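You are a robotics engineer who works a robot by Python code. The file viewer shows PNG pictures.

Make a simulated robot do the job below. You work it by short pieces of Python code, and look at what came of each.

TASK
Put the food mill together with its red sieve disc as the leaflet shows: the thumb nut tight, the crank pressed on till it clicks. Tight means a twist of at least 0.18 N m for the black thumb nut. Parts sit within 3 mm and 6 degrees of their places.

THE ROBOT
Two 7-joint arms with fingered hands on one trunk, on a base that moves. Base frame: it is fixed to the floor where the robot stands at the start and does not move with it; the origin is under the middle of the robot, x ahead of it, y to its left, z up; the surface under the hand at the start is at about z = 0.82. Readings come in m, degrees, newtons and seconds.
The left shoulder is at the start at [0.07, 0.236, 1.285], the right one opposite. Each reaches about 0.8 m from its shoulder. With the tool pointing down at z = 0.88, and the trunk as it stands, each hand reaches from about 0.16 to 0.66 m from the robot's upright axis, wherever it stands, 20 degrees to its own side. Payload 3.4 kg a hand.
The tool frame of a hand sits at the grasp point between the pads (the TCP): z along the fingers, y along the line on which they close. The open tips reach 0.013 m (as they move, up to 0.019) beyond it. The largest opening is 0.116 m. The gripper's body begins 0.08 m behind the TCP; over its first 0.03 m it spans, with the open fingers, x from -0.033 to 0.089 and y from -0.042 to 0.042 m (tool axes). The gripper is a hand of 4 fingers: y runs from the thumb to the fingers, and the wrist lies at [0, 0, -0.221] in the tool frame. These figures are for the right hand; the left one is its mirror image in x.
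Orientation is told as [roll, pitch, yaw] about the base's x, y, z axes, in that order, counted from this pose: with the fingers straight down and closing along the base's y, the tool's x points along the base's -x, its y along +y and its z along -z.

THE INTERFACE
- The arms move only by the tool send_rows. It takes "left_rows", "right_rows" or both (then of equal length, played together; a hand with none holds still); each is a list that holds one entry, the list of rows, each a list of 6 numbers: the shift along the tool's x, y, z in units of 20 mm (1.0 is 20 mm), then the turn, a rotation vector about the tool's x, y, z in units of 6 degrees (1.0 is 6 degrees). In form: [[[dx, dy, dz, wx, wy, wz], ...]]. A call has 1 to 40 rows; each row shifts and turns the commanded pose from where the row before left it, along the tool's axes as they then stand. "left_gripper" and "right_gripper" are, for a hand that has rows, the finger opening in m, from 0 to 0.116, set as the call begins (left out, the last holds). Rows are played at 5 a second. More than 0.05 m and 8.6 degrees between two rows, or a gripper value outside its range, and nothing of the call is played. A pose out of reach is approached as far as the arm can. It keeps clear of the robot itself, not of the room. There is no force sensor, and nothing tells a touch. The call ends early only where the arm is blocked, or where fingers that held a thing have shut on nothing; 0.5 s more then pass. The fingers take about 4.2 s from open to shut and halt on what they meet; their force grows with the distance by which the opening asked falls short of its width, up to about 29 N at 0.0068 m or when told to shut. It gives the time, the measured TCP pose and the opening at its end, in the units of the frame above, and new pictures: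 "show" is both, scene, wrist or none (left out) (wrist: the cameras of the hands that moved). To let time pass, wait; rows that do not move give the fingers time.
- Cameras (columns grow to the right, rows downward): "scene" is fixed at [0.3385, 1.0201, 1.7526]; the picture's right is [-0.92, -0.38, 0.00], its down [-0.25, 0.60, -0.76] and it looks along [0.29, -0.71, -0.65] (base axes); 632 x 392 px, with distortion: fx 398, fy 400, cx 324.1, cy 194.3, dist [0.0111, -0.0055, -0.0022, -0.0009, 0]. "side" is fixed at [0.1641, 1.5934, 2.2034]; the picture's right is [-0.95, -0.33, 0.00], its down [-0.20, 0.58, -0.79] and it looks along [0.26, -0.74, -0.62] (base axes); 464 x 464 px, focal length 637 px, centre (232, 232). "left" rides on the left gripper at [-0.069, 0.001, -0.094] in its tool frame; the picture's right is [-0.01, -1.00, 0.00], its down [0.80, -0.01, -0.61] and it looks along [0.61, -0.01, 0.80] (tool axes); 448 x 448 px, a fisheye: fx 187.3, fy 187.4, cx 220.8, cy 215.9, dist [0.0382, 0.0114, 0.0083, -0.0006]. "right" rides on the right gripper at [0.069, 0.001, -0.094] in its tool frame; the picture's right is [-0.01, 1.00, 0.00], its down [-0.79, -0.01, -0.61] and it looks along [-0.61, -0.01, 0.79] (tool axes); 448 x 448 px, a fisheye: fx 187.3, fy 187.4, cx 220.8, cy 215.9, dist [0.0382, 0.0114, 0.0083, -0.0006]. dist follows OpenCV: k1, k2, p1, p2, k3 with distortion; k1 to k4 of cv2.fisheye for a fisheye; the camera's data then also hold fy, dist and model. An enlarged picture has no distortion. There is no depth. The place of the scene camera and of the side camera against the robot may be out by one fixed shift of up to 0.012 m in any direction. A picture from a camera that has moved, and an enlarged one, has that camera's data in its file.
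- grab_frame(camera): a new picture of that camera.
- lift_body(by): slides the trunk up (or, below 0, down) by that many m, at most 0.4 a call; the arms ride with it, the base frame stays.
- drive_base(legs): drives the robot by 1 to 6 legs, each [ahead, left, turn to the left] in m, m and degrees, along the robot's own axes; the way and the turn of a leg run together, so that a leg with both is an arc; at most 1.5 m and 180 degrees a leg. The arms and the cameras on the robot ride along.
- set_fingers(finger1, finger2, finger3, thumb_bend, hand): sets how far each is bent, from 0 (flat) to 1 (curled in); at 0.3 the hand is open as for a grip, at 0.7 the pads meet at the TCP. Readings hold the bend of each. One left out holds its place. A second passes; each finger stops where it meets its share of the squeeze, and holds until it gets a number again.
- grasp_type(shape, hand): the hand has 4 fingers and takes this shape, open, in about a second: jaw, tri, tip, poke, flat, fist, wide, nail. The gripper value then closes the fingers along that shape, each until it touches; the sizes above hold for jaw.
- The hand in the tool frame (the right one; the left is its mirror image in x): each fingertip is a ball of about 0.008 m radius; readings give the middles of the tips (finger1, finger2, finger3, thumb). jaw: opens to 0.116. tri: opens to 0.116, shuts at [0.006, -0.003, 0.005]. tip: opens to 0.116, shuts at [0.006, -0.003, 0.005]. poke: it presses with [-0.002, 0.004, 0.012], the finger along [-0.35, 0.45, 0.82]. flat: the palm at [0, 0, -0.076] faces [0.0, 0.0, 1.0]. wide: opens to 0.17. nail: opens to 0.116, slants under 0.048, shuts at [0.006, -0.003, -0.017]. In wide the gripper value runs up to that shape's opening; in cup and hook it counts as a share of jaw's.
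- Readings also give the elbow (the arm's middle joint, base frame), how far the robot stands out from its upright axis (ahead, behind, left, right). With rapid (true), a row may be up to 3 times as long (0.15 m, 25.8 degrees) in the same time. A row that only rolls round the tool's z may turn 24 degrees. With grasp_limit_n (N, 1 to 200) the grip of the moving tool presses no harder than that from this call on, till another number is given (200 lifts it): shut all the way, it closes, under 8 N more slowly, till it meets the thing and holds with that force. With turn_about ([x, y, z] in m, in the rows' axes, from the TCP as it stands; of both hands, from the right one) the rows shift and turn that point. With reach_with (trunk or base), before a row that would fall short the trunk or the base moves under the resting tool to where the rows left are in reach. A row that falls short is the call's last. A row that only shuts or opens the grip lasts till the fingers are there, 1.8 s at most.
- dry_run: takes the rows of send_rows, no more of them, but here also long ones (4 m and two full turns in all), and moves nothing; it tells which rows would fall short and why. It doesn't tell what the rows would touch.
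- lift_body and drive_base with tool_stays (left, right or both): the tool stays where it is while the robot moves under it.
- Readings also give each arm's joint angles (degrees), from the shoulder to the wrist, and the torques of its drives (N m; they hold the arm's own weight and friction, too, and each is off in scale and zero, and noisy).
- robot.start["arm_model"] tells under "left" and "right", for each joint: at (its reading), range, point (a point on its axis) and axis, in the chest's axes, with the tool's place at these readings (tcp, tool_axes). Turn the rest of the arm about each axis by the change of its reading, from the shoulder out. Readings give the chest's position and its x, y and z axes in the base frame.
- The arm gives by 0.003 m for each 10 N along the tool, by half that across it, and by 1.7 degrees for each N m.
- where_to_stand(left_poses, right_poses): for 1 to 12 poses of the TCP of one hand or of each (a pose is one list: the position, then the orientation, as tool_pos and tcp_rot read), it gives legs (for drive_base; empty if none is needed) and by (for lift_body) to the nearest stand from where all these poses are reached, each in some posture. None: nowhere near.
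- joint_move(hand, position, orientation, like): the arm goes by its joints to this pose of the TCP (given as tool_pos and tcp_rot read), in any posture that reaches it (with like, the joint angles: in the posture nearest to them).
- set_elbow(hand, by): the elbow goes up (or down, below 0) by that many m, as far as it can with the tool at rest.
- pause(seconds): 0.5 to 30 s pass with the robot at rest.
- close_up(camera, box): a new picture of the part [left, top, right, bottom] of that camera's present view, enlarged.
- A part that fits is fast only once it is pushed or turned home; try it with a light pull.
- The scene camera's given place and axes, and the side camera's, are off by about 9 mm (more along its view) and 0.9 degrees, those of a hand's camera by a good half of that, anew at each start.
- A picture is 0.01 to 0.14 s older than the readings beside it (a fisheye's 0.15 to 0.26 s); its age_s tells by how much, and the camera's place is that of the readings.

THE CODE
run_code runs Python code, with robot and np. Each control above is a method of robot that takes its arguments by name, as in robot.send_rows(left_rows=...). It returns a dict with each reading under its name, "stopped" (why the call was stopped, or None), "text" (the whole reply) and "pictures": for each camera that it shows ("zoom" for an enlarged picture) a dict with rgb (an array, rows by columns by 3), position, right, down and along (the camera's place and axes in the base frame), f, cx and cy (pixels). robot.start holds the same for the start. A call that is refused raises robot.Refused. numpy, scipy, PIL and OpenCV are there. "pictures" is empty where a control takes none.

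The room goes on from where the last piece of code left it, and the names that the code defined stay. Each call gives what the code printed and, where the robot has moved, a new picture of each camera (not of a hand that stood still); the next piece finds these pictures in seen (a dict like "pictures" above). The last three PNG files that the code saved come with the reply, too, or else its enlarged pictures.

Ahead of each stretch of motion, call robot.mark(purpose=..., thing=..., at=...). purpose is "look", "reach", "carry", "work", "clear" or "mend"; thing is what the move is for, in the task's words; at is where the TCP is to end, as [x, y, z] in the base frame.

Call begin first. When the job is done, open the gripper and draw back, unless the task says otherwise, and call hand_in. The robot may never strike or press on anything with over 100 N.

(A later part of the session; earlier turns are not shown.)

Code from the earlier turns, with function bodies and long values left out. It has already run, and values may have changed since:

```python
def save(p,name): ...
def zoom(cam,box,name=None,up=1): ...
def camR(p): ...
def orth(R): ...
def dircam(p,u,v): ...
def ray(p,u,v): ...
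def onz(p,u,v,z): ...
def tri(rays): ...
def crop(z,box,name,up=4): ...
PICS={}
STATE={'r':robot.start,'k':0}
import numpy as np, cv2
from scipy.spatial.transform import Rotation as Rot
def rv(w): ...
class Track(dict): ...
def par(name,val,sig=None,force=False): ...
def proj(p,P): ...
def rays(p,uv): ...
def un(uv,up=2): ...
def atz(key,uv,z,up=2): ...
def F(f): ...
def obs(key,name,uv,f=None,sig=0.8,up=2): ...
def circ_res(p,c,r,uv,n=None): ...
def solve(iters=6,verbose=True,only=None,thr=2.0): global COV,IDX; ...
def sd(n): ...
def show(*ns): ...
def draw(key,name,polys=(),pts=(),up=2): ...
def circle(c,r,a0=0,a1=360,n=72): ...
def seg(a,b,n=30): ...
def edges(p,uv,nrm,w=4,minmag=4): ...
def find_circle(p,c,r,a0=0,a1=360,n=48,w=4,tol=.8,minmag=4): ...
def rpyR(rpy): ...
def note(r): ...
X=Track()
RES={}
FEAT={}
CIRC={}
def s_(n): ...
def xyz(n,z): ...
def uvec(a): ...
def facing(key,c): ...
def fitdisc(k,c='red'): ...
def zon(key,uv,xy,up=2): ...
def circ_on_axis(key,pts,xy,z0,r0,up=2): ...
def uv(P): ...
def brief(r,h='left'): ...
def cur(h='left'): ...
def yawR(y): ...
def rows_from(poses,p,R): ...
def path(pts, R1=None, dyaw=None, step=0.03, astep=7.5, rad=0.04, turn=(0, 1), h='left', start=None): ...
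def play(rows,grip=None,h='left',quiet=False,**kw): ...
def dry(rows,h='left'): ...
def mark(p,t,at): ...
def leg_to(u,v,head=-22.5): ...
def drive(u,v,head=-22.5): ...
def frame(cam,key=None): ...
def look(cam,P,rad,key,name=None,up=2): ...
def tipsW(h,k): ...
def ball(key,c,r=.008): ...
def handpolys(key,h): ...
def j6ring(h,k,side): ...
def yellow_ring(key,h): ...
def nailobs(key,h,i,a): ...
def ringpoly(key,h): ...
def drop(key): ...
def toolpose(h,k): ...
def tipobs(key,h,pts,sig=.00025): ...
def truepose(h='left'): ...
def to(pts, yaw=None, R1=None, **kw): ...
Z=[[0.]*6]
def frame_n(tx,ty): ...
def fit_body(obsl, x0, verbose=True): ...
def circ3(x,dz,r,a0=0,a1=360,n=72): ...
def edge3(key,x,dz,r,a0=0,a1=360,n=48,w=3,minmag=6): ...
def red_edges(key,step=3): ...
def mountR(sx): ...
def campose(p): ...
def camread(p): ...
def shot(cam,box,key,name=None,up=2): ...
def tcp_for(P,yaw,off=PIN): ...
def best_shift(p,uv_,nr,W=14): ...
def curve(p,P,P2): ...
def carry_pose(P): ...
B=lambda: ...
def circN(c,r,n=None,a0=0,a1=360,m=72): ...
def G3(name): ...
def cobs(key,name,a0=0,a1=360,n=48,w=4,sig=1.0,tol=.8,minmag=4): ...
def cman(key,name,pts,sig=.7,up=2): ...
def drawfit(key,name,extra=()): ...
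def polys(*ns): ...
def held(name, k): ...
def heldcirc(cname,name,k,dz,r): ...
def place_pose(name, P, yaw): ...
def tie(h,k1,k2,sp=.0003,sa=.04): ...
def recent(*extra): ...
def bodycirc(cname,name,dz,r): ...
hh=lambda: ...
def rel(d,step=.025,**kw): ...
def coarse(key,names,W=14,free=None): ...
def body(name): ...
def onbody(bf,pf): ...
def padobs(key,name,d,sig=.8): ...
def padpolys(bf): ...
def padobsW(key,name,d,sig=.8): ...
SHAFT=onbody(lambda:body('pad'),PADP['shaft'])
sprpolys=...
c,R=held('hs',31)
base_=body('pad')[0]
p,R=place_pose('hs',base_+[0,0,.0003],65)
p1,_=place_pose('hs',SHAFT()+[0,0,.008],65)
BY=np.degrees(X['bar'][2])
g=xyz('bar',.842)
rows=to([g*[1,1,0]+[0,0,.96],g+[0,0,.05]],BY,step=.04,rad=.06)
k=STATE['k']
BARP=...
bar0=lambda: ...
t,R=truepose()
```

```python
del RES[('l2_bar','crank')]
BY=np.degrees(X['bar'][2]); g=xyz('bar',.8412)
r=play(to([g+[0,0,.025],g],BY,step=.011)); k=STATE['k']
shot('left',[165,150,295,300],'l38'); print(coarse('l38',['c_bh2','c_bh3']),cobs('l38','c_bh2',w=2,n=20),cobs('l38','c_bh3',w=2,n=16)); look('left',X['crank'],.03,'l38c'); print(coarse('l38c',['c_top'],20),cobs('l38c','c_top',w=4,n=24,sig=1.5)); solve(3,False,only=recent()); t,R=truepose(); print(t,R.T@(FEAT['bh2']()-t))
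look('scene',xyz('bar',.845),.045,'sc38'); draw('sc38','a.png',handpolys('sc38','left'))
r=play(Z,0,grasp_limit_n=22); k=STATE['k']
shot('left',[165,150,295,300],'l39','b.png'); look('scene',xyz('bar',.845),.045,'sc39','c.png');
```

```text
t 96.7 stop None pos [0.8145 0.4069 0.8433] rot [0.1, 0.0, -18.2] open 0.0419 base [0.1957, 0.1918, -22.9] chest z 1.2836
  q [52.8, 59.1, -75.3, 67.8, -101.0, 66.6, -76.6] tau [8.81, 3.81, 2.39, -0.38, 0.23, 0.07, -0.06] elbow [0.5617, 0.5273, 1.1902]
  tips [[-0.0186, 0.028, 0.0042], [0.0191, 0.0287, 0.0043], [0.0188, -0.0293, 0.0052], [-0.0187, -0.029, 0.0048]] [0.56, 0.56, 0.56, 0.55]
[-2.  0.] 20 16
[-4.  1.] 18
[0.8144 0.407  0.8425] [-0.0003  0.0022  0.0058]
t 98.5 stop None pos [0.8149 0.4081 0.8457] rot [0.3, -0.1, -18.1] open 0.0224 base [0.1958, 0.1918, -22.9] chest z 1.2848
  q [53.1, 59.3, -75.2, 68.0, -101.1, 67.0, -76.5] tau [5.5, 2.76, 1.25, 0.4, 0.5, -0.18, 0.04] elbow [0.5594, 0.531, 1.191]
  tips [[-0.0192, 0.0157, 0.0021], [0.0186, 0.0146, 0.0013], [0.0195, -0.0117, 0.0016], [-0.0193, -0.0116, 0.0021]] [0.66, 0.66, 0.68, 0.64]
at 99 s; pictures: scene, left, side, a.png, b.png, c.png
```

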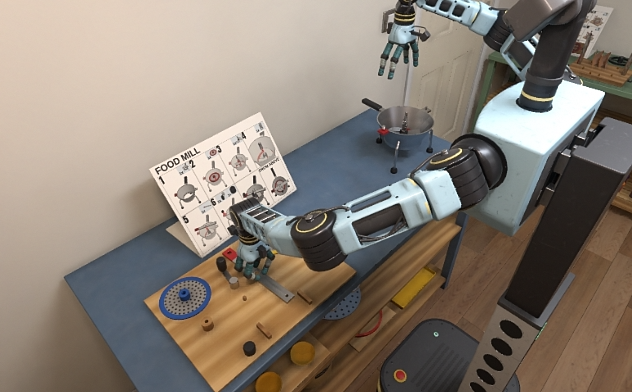

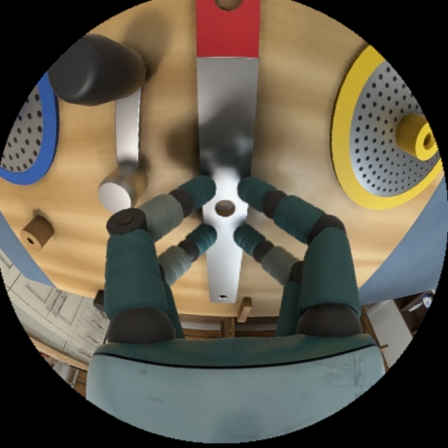

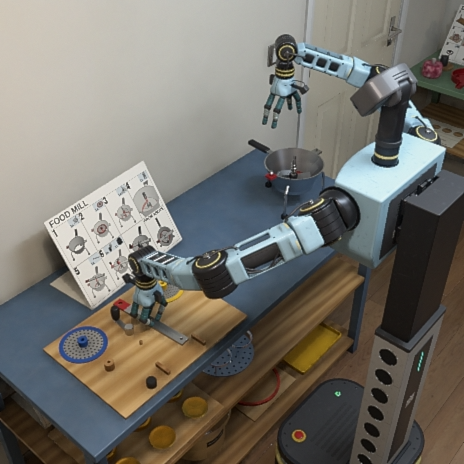

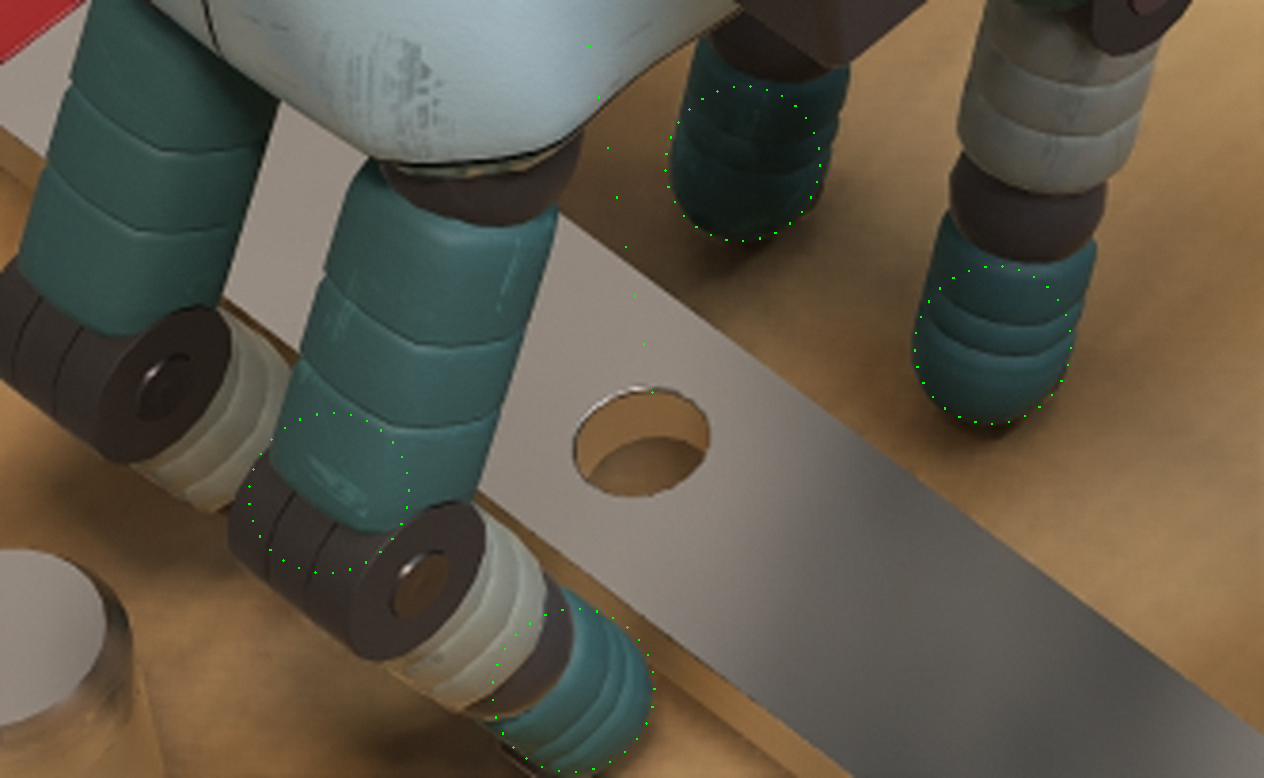

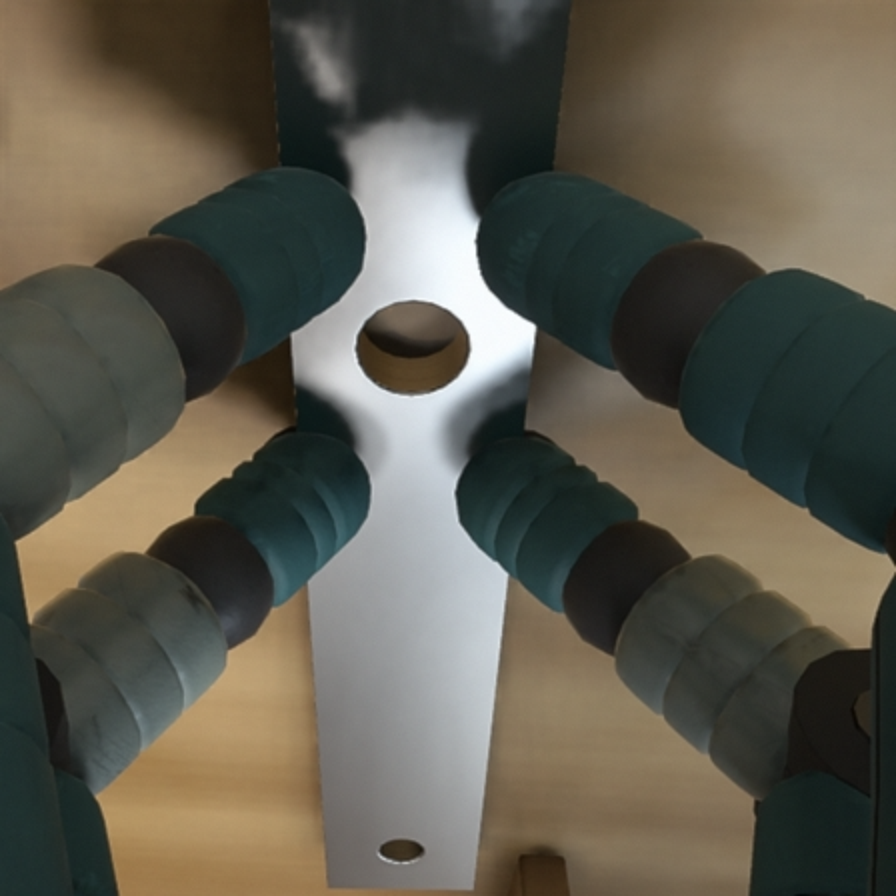

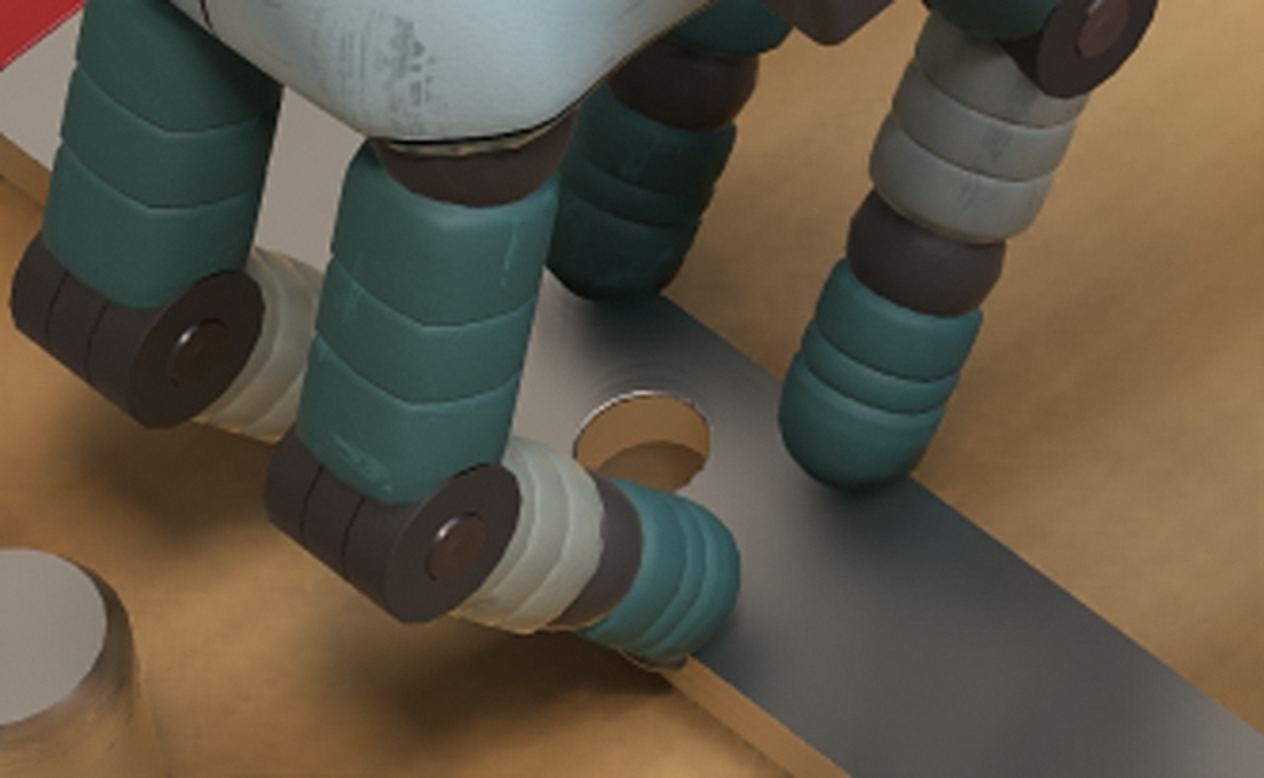

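```python
mark('mend','bar',xyz('bar',.83))
r=play([[0,0,-x/.02,0,0,0] for x in(.004,.008,.008,.005)],.042,quiet=True)
r=note(robot.grasp_type(shape='nail',hand='left')); brief(r)
r=play(Z,.04); k=STATE['k']; print(k)
shot('left',[150,130,310,300],'l42','a.png'); look('scene',xyz('bar',.87),.06,'sc42'); draw('sc42','b.png',handpolys('sc42','left')); look('side',xyz('bar',.87),.06,'sd42'); draw('sd42','c.png',handpolys('sd42','left'))
```

```text
t 100.6 stop None pos [0.8128 0.4083 0.866 ] rot [0.0, 0.1, -18.2] open 0.1155 base [0.1957, 0.1918, -22.9] chest z 1.2843
  q [54.3, 61.8, -74.5, 72.1, -100.9, 69.4, -75.2] tau [10.78, 5.4, 3.75, 0.0, 0.02, -0.01, 0.01] elbow [0.5606, 0.5358, 1.2027]
  tips [[-0.0192, 0.0653, 0.0048], [0.0186, 0.0657, 0.0049], [0.0187, -0.0639, 0.0053], [-0.0186, -0.0642, 0.0053]] [0.31, 0.31, 0.31, 0.3]
t 102.5 stop None pos [0.8128 0.4084 0.8659] rot [0.0, 0.1, -18.2] open 0.0388 base [0.1957, 0.1918, -22.9] chest z 1.2843
  q [54.3, 61.8, -74.5, 72.1, -100.9, 69.4, -75.2] tau [10.83, 5.14, 3.74, -0.01, 0.05, -0.03, -0.02] elbow [0.5606, 0.5358, 1.2027]
  tips [[-0.0195, 0.025, -0.0165], [0.0194, 0.0255, -0.0161], [0.0191, -0.0252, -0.0166], [-0.019, -0.0259, -0.016]] [0.61, 0.61, 0.61, 0.48]
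42
at 102 s; pictures: scene, left, side, a.png, b.png, c.png
```

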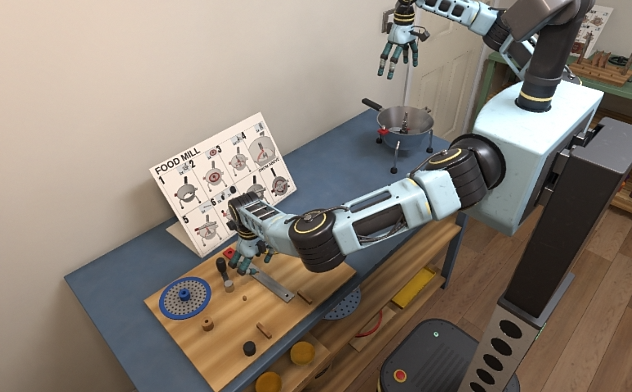

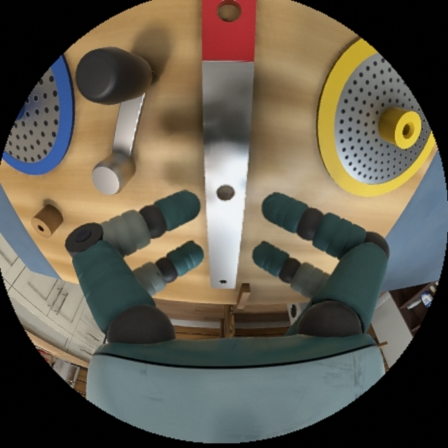

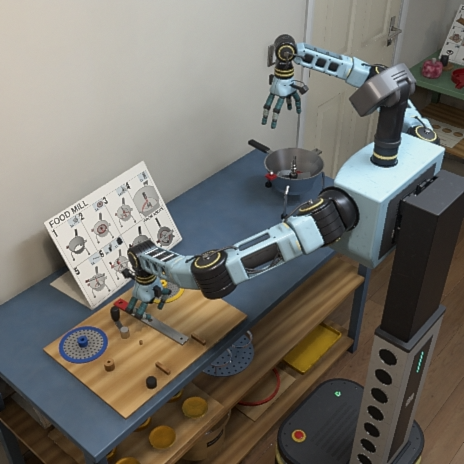

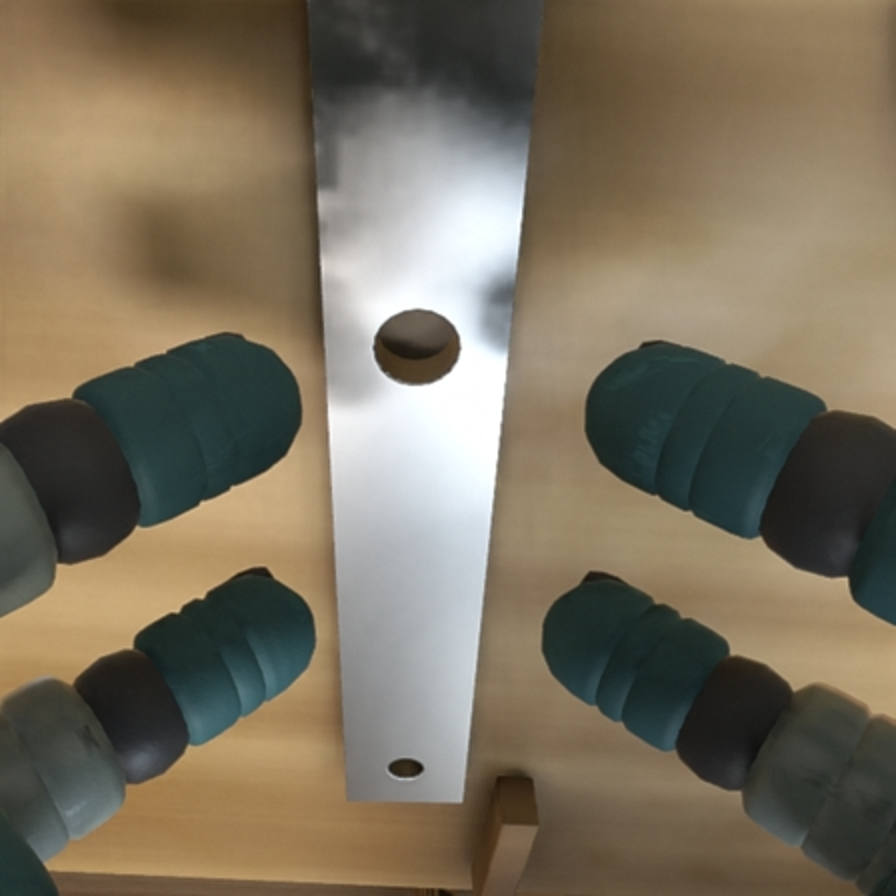

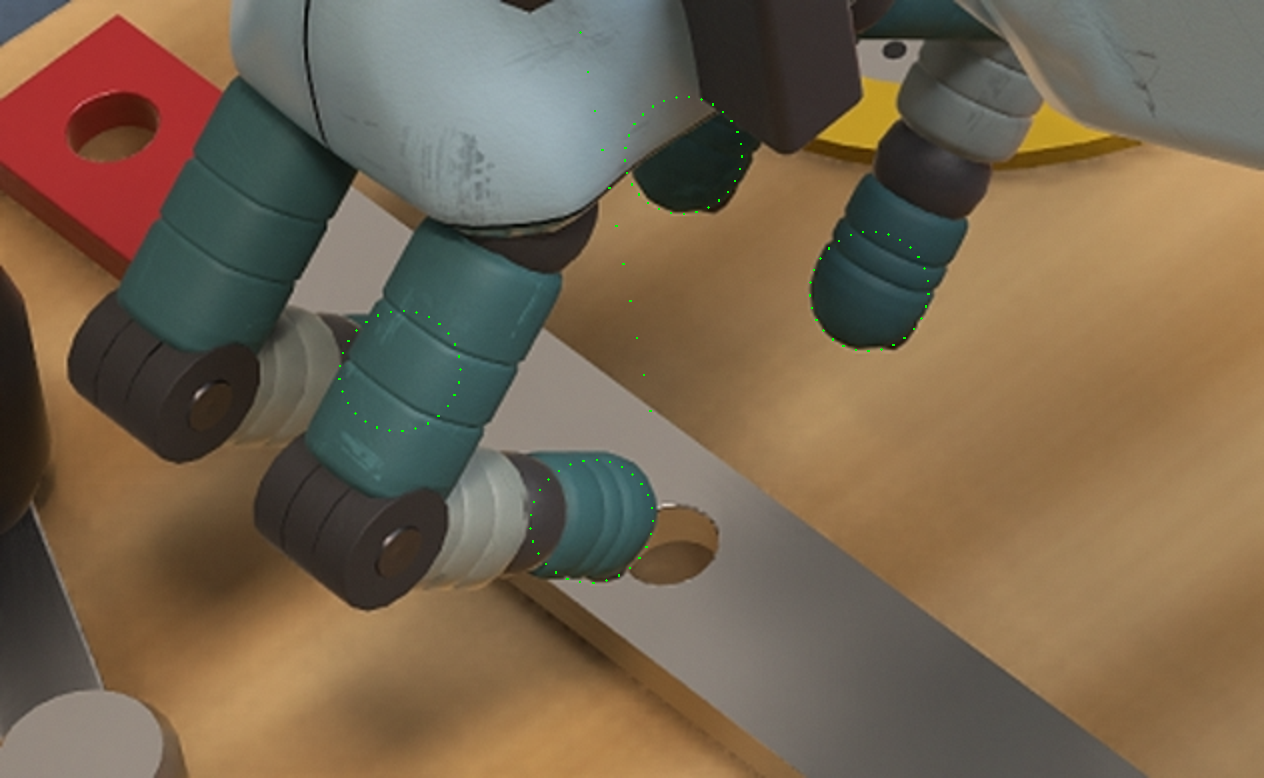

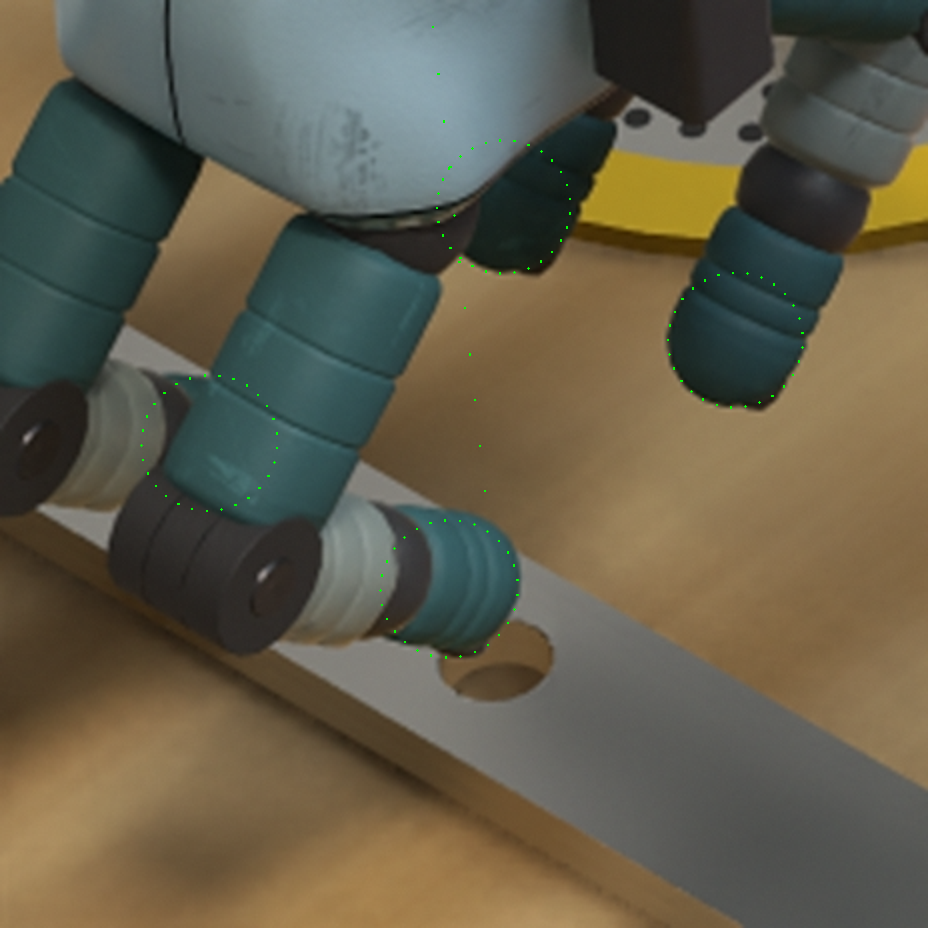

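```python
look('left',xyz('yellow',.835)+[-.02,.03,0],.05,'l42y'); print(PICS['l42y']['f'],coarse('l42y',['yellow_i','yellow_o']),cobs('l42y','yellow_i',w=2))
print(coarse('l42',['c_bh2','c_bh3']),cobs('l42','c_bh2',w=2,n=20),cobs('l42','c_bh3',w=2,n=16)); solve(3,False,only=recent())
print('bar in scene',[np.round(circ_res(PICS['sc42'],*CIRC[n](),find_circle(PICS['sc42'],*CIRC[n](),n=8,w=4)),1) for n in('c_bh1','c_bh2')])
t,R=truepose(); print(t,R.T@(FEAT['bh2']()-t))
def intool(key,a,axis,val):
    t,R=toolpose('left',PICS[key]['k']); o,d=rays(PICS[key],un(a)); o=R.T@(o-t); d=R.T@d[0]; return o+d*(val-o[axis])/d[axis]
print('knuckle',intool('sc42',(398,551),0,.029),intool('sd42',(272,581),0,.029),[intool('sc42',a,0,.028) for a in((350,580),(380,608),(443,520))])
shot('left',[65,40,170,205],'l42c','a.png'); look('scene',[.865,.475,.85],.05,'sc42c','b.png'); shot('left',[180,235,210,265],'l42n','c.png')
```

```text
207.2 [-1.  2.] 42
[-1.  1.] 15 16
bar in scene [array([-3. , -1.2,  1.5,  2.7,  4. ,  0.7, -2.1]), array([-1.4, -1. ,  1.4,  3. ,  3.8,  1.4])]
[0.8142 0.4076 0.8649] [-0.0007  0.0017  0.0282]
knuckle [ 0.029   0.061  -0.0507] [ 0.029   0.061  -0.0518] [array([ 0.028 ,  0.068 , -0.0509]), array([ 0.028 ,  0.0647, -0.042 ]), array([ 0.028 ,  0.053 , -0.0485])]
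at 102 s; pictures: a.png, b.png, c.png
```

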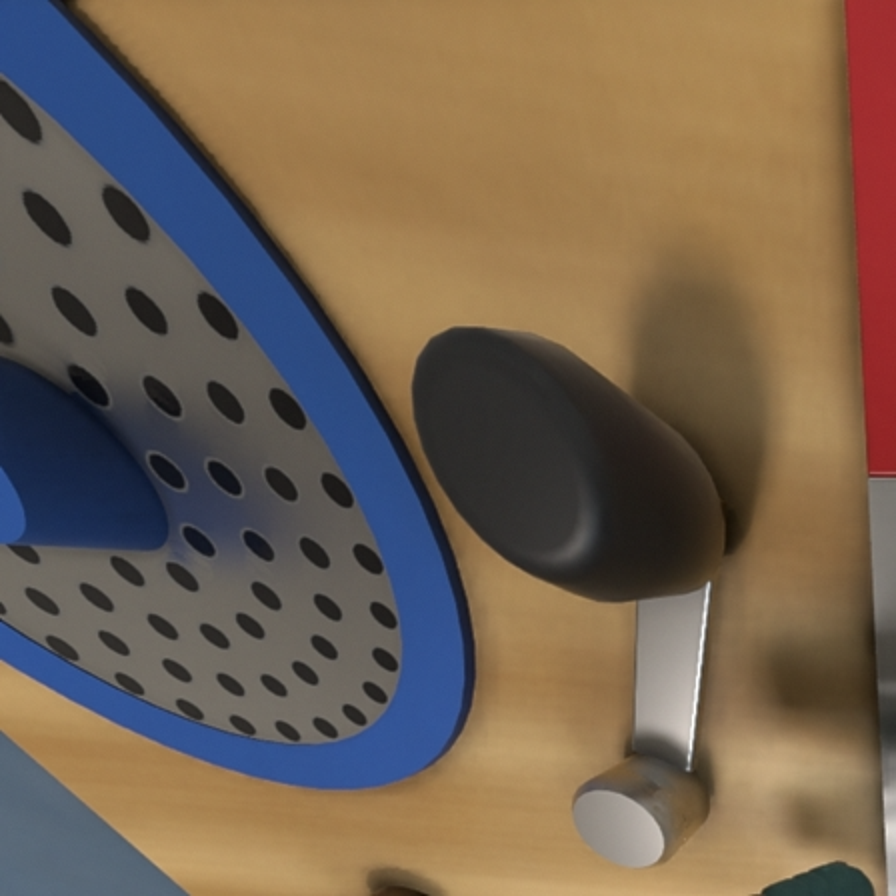

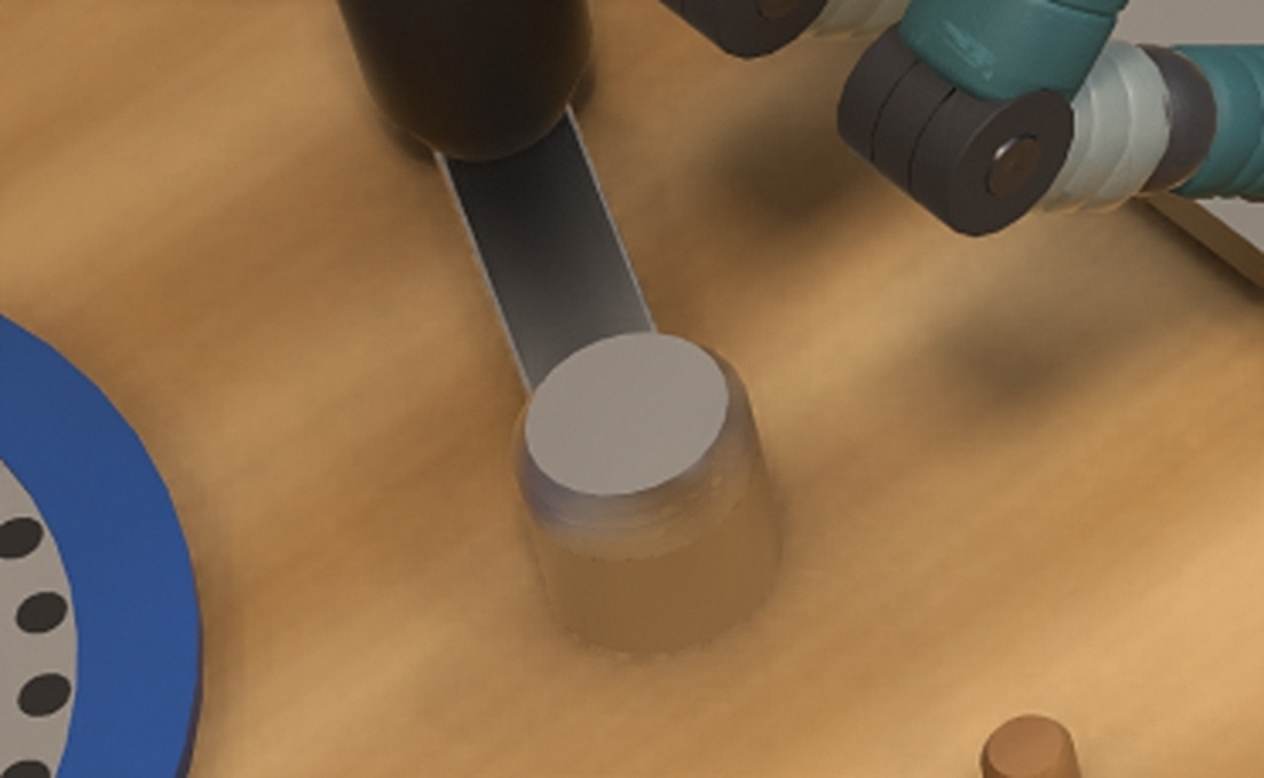

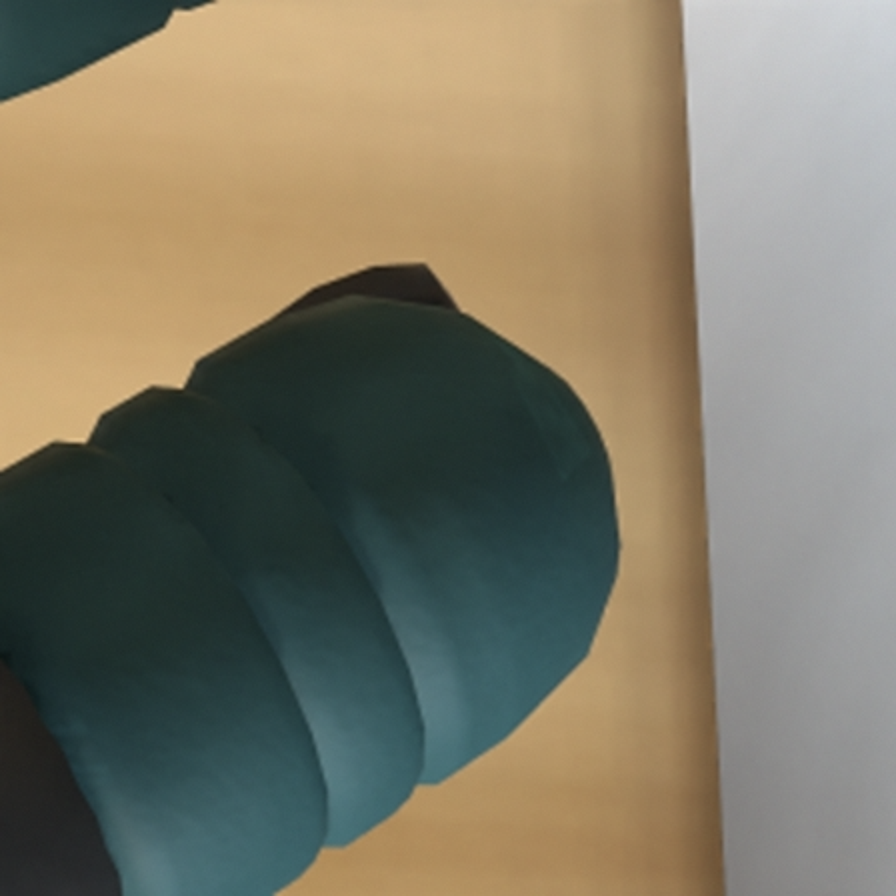

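```python
g=xyz('bar',.8185); mark('reach','bar',g)
r=play(to([g+[0,0,.02],g],BY,step=.008),.044); k=STATE['k']; print(k); drop('l42'); drop('l42y')
shot('left',[150,160,310,335],'l43'); print(coarse('l43',['c_bh2','c_bh3']),cobs('l43','c_bh2',w=2,n=20),cobs('l43','c_bh3',w=2.5,n=16)); solve(3,False,only=recent()); t,R=truepose(); print(t,R.T@(FEAT['bh2']()-t)); drawfit('l43','a.png'); drop('l43')
look('scene',xyz('bar',.84),.045,'sc43'); draw('sc43','b.png',handpolys('sc43','left')); look('right',xyz('bar',.84),.04,'r43','c.png')
```

```text
t 104.2 stop None pos [0.8154 0.4074 0.825 ] rot [0.0, -0.1, -18.1] open 0.0431 base [0.1957, 0.1918, -22.9] chest z 1.2842
  q [51.4, 56.4, -75.3, 63.5, -101.1, 64.5, -78.3] tau [7.67, 3.19, 1.75, -0.49, 0.23, 0.07, 0.0] elbow [0.5629, 0.5174, 1.1805]
  tips [[-0.0185, 0.027, -0.0148], [0.0187, 0.0278, -0.0151], [0.0196, -0.0271, -0.0148], [-0.019, -0.0269, -0.0141]] [0.59, 0.59, 0.59, 0.48]
43
[0. 3.] 19 16
[0.8164 0.4077 0.8237] [ 0.0013  0.001  -0.013 ]
at 104 s; pictures: scene, left, side, a.png, b.png, c.png
```

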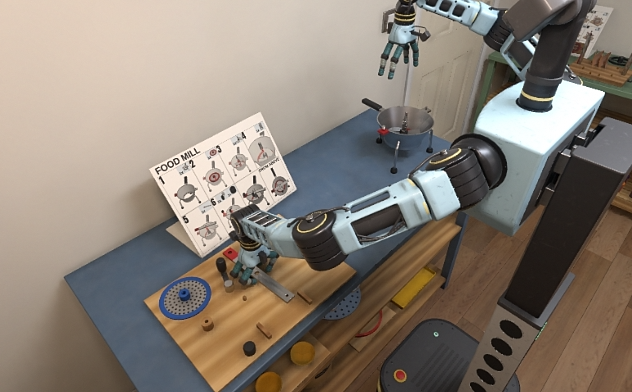

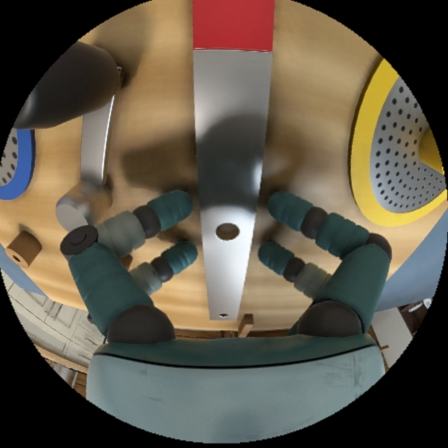

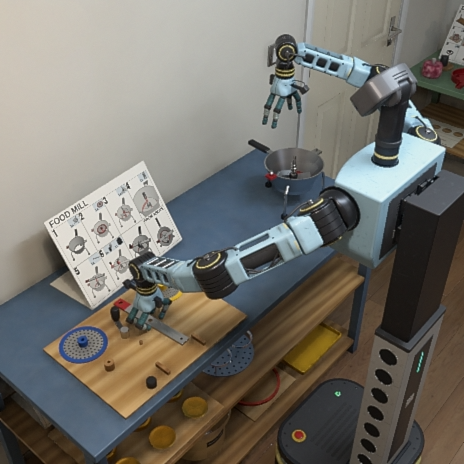

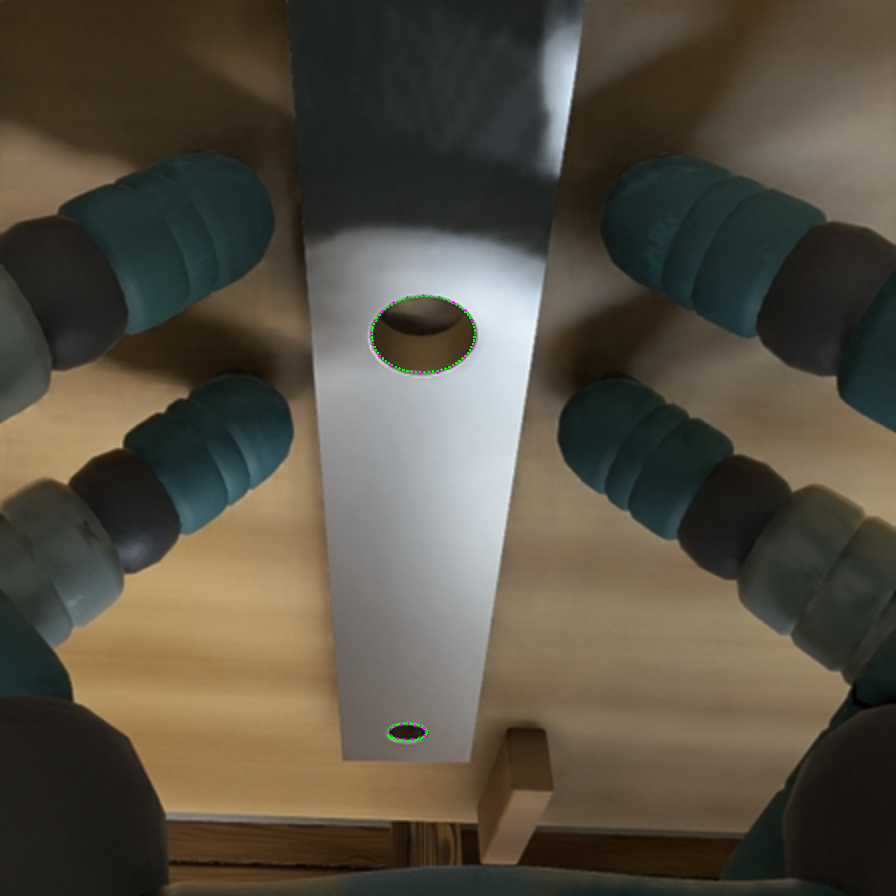

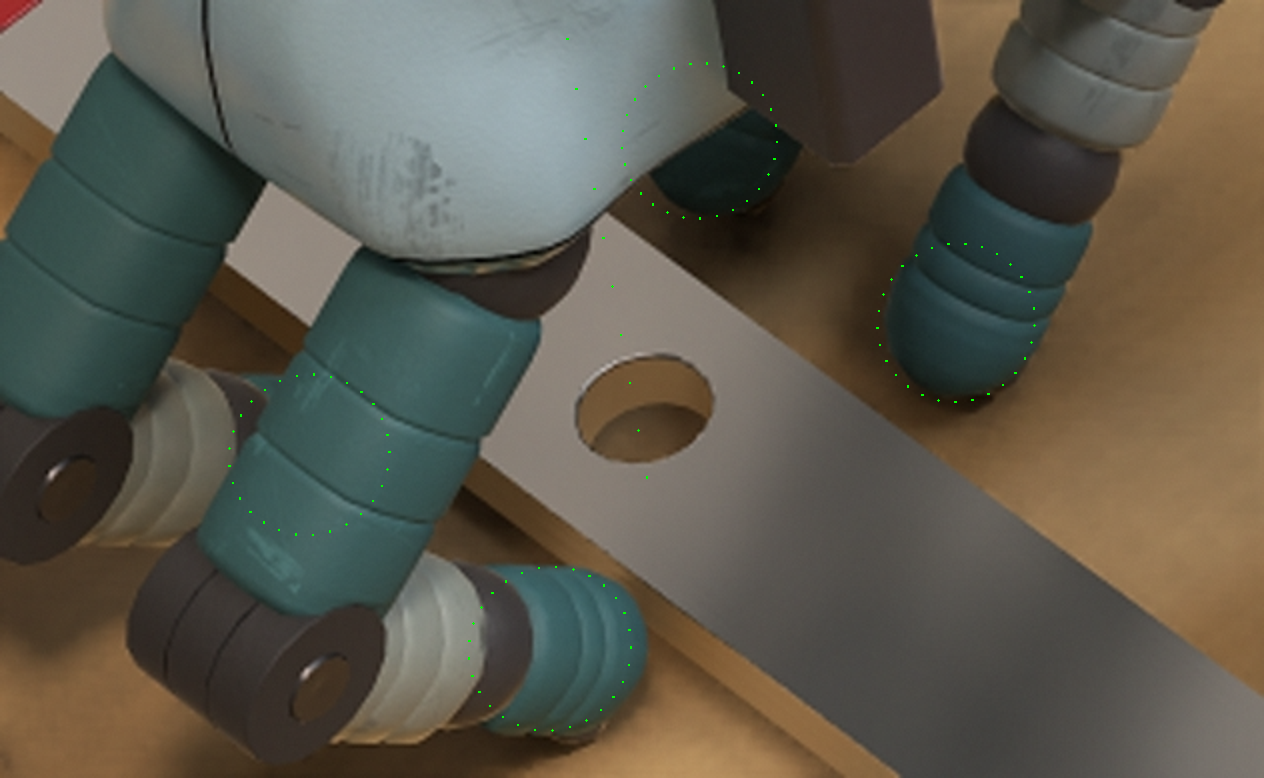

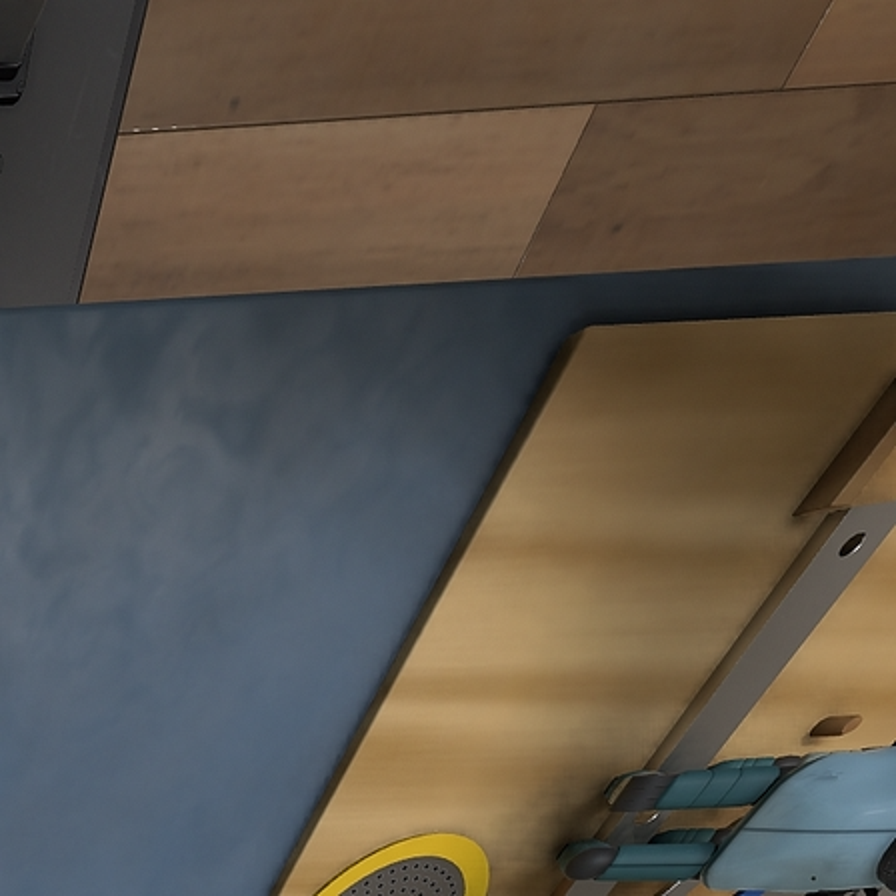

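```python
r=play(Z,0,grasp_limit_n=6); k=STATE['k']; print(k)
shot('left',[150,160,310,335],'l44','a.png'); look('scene',xyz('bar',.84),.045,'sc44','b.png')
```

```text
t 105.5 stop None pos [0.8161 0.4075 0.821 ] rot [0.0, 0.0, -18.2] open 0.0272 base [0.1957, 0.1918, -22.9] chest z 1.2833
  q [51.2, 56.2, -75.4, 63.2, -101.0, 64.3, -78.4] tau [9.58, 5.17, 2.75, -0.37, 0.1, 0.09, -0.04] elbow [0.5625, 0.5185, 1.1825]
  tips [[-0.0193, 0.0209, -0.0177], [0.0186, 0.0216, -0.0178], [0.019, -0.0211, -0.0176], [-0.0187, -0.0216, -0.0182]] [0.66, 0.66, 0.66, 0.48]
44
at 106 s; pictures: scene, left, side, a.png, b.png
```

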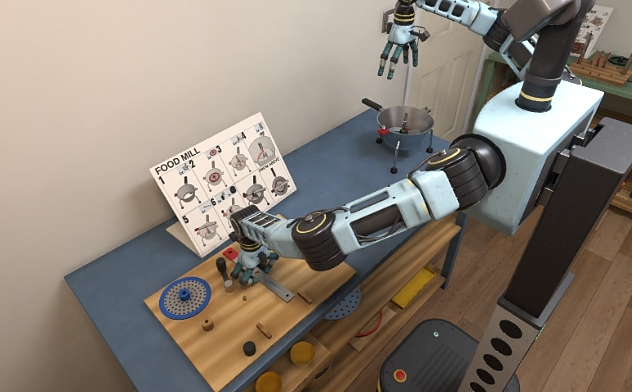

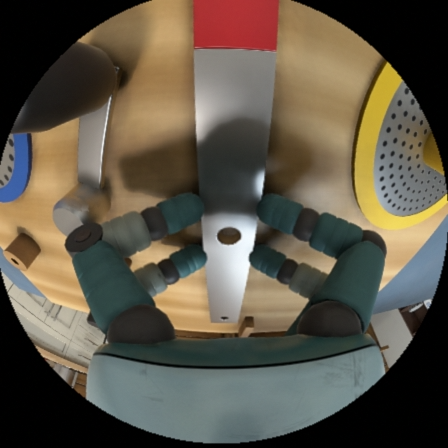

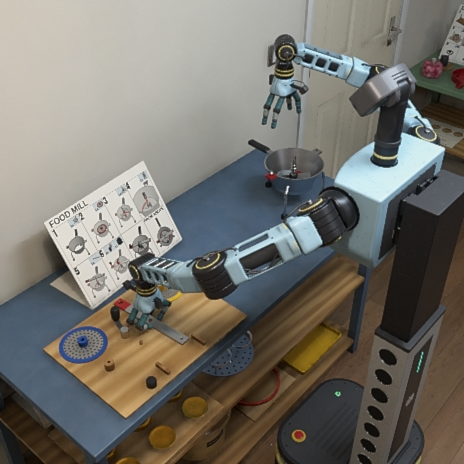

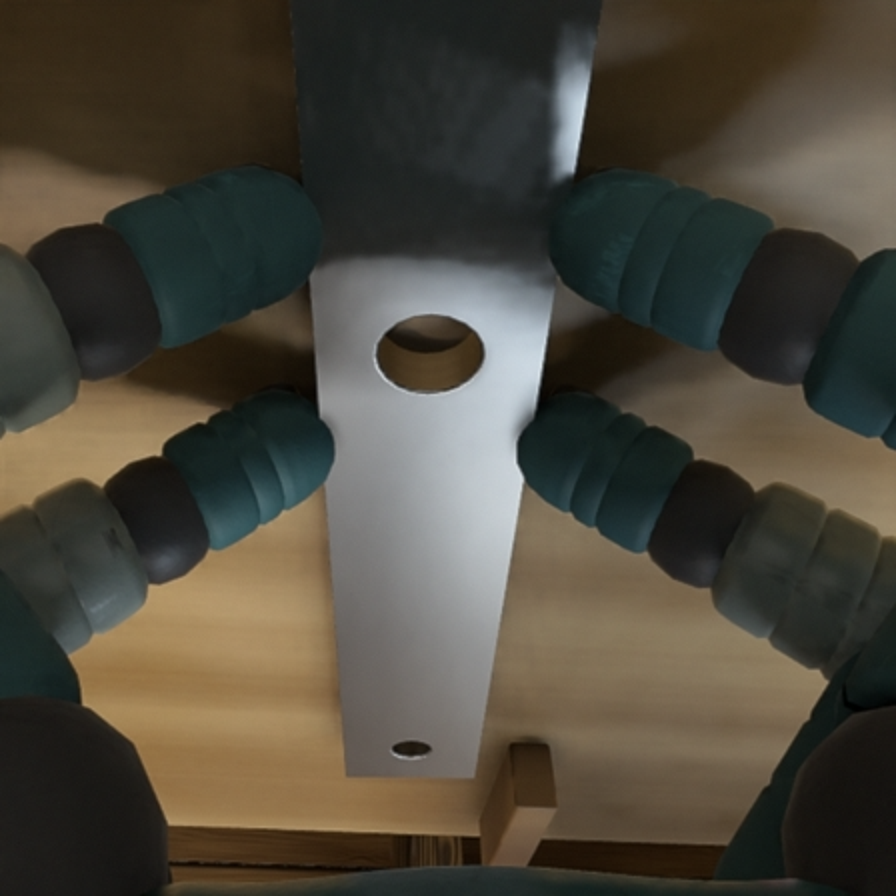

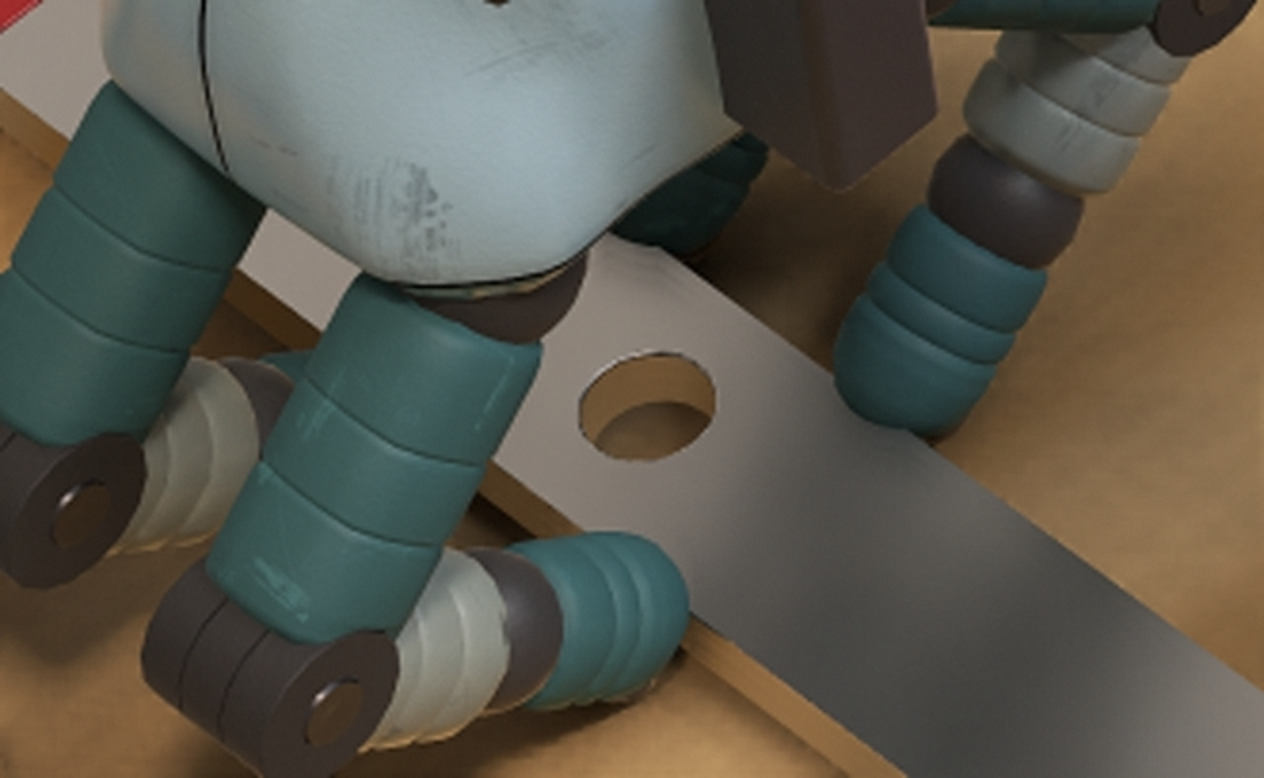

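```python
mark('carry','bar',xyz('bowl',.971))
r=play([[0,0,-x/.02,0,0,0] for x in(.003,.005,.006,.006)]); k=STATE['k']; print(k)
shot('left',[150,160,310,335],'l45','a.png'); look('scene',xyz('bar',.85),.13,'sc45','b.png')
```

```text
t 106.7 stop stopped in row 4 (left hand): the held thing left the tool; the commanded pose is now the measured one pos [0.8159 0.4095 0.8417] rot [0.0, 0.0, -18.2] open 0.0126 base [0.1957, 0.1918, -22.9] chest z 1.2834
  q [52.5, 58.8, -74.9, 67.1, -101.1, 66.6, -77.1] tau [11.28, 5.97, 3.52, 0.19, 0.13, 0.06, -0.03] elbow [0.5608, 0.5281, 1.1888]
  tips [[-0.0189, 0.0146, -0.0184], [0.0186, 0.0135, -0.0169], [0.0193, -0.0147, -0.0169], [-0.0188, -0.0142, -0.0178]] [0.71, 0.72, 0.71, 0.48]
45
at 107 s; pictures: scene, left, side, a.png, b.png
```

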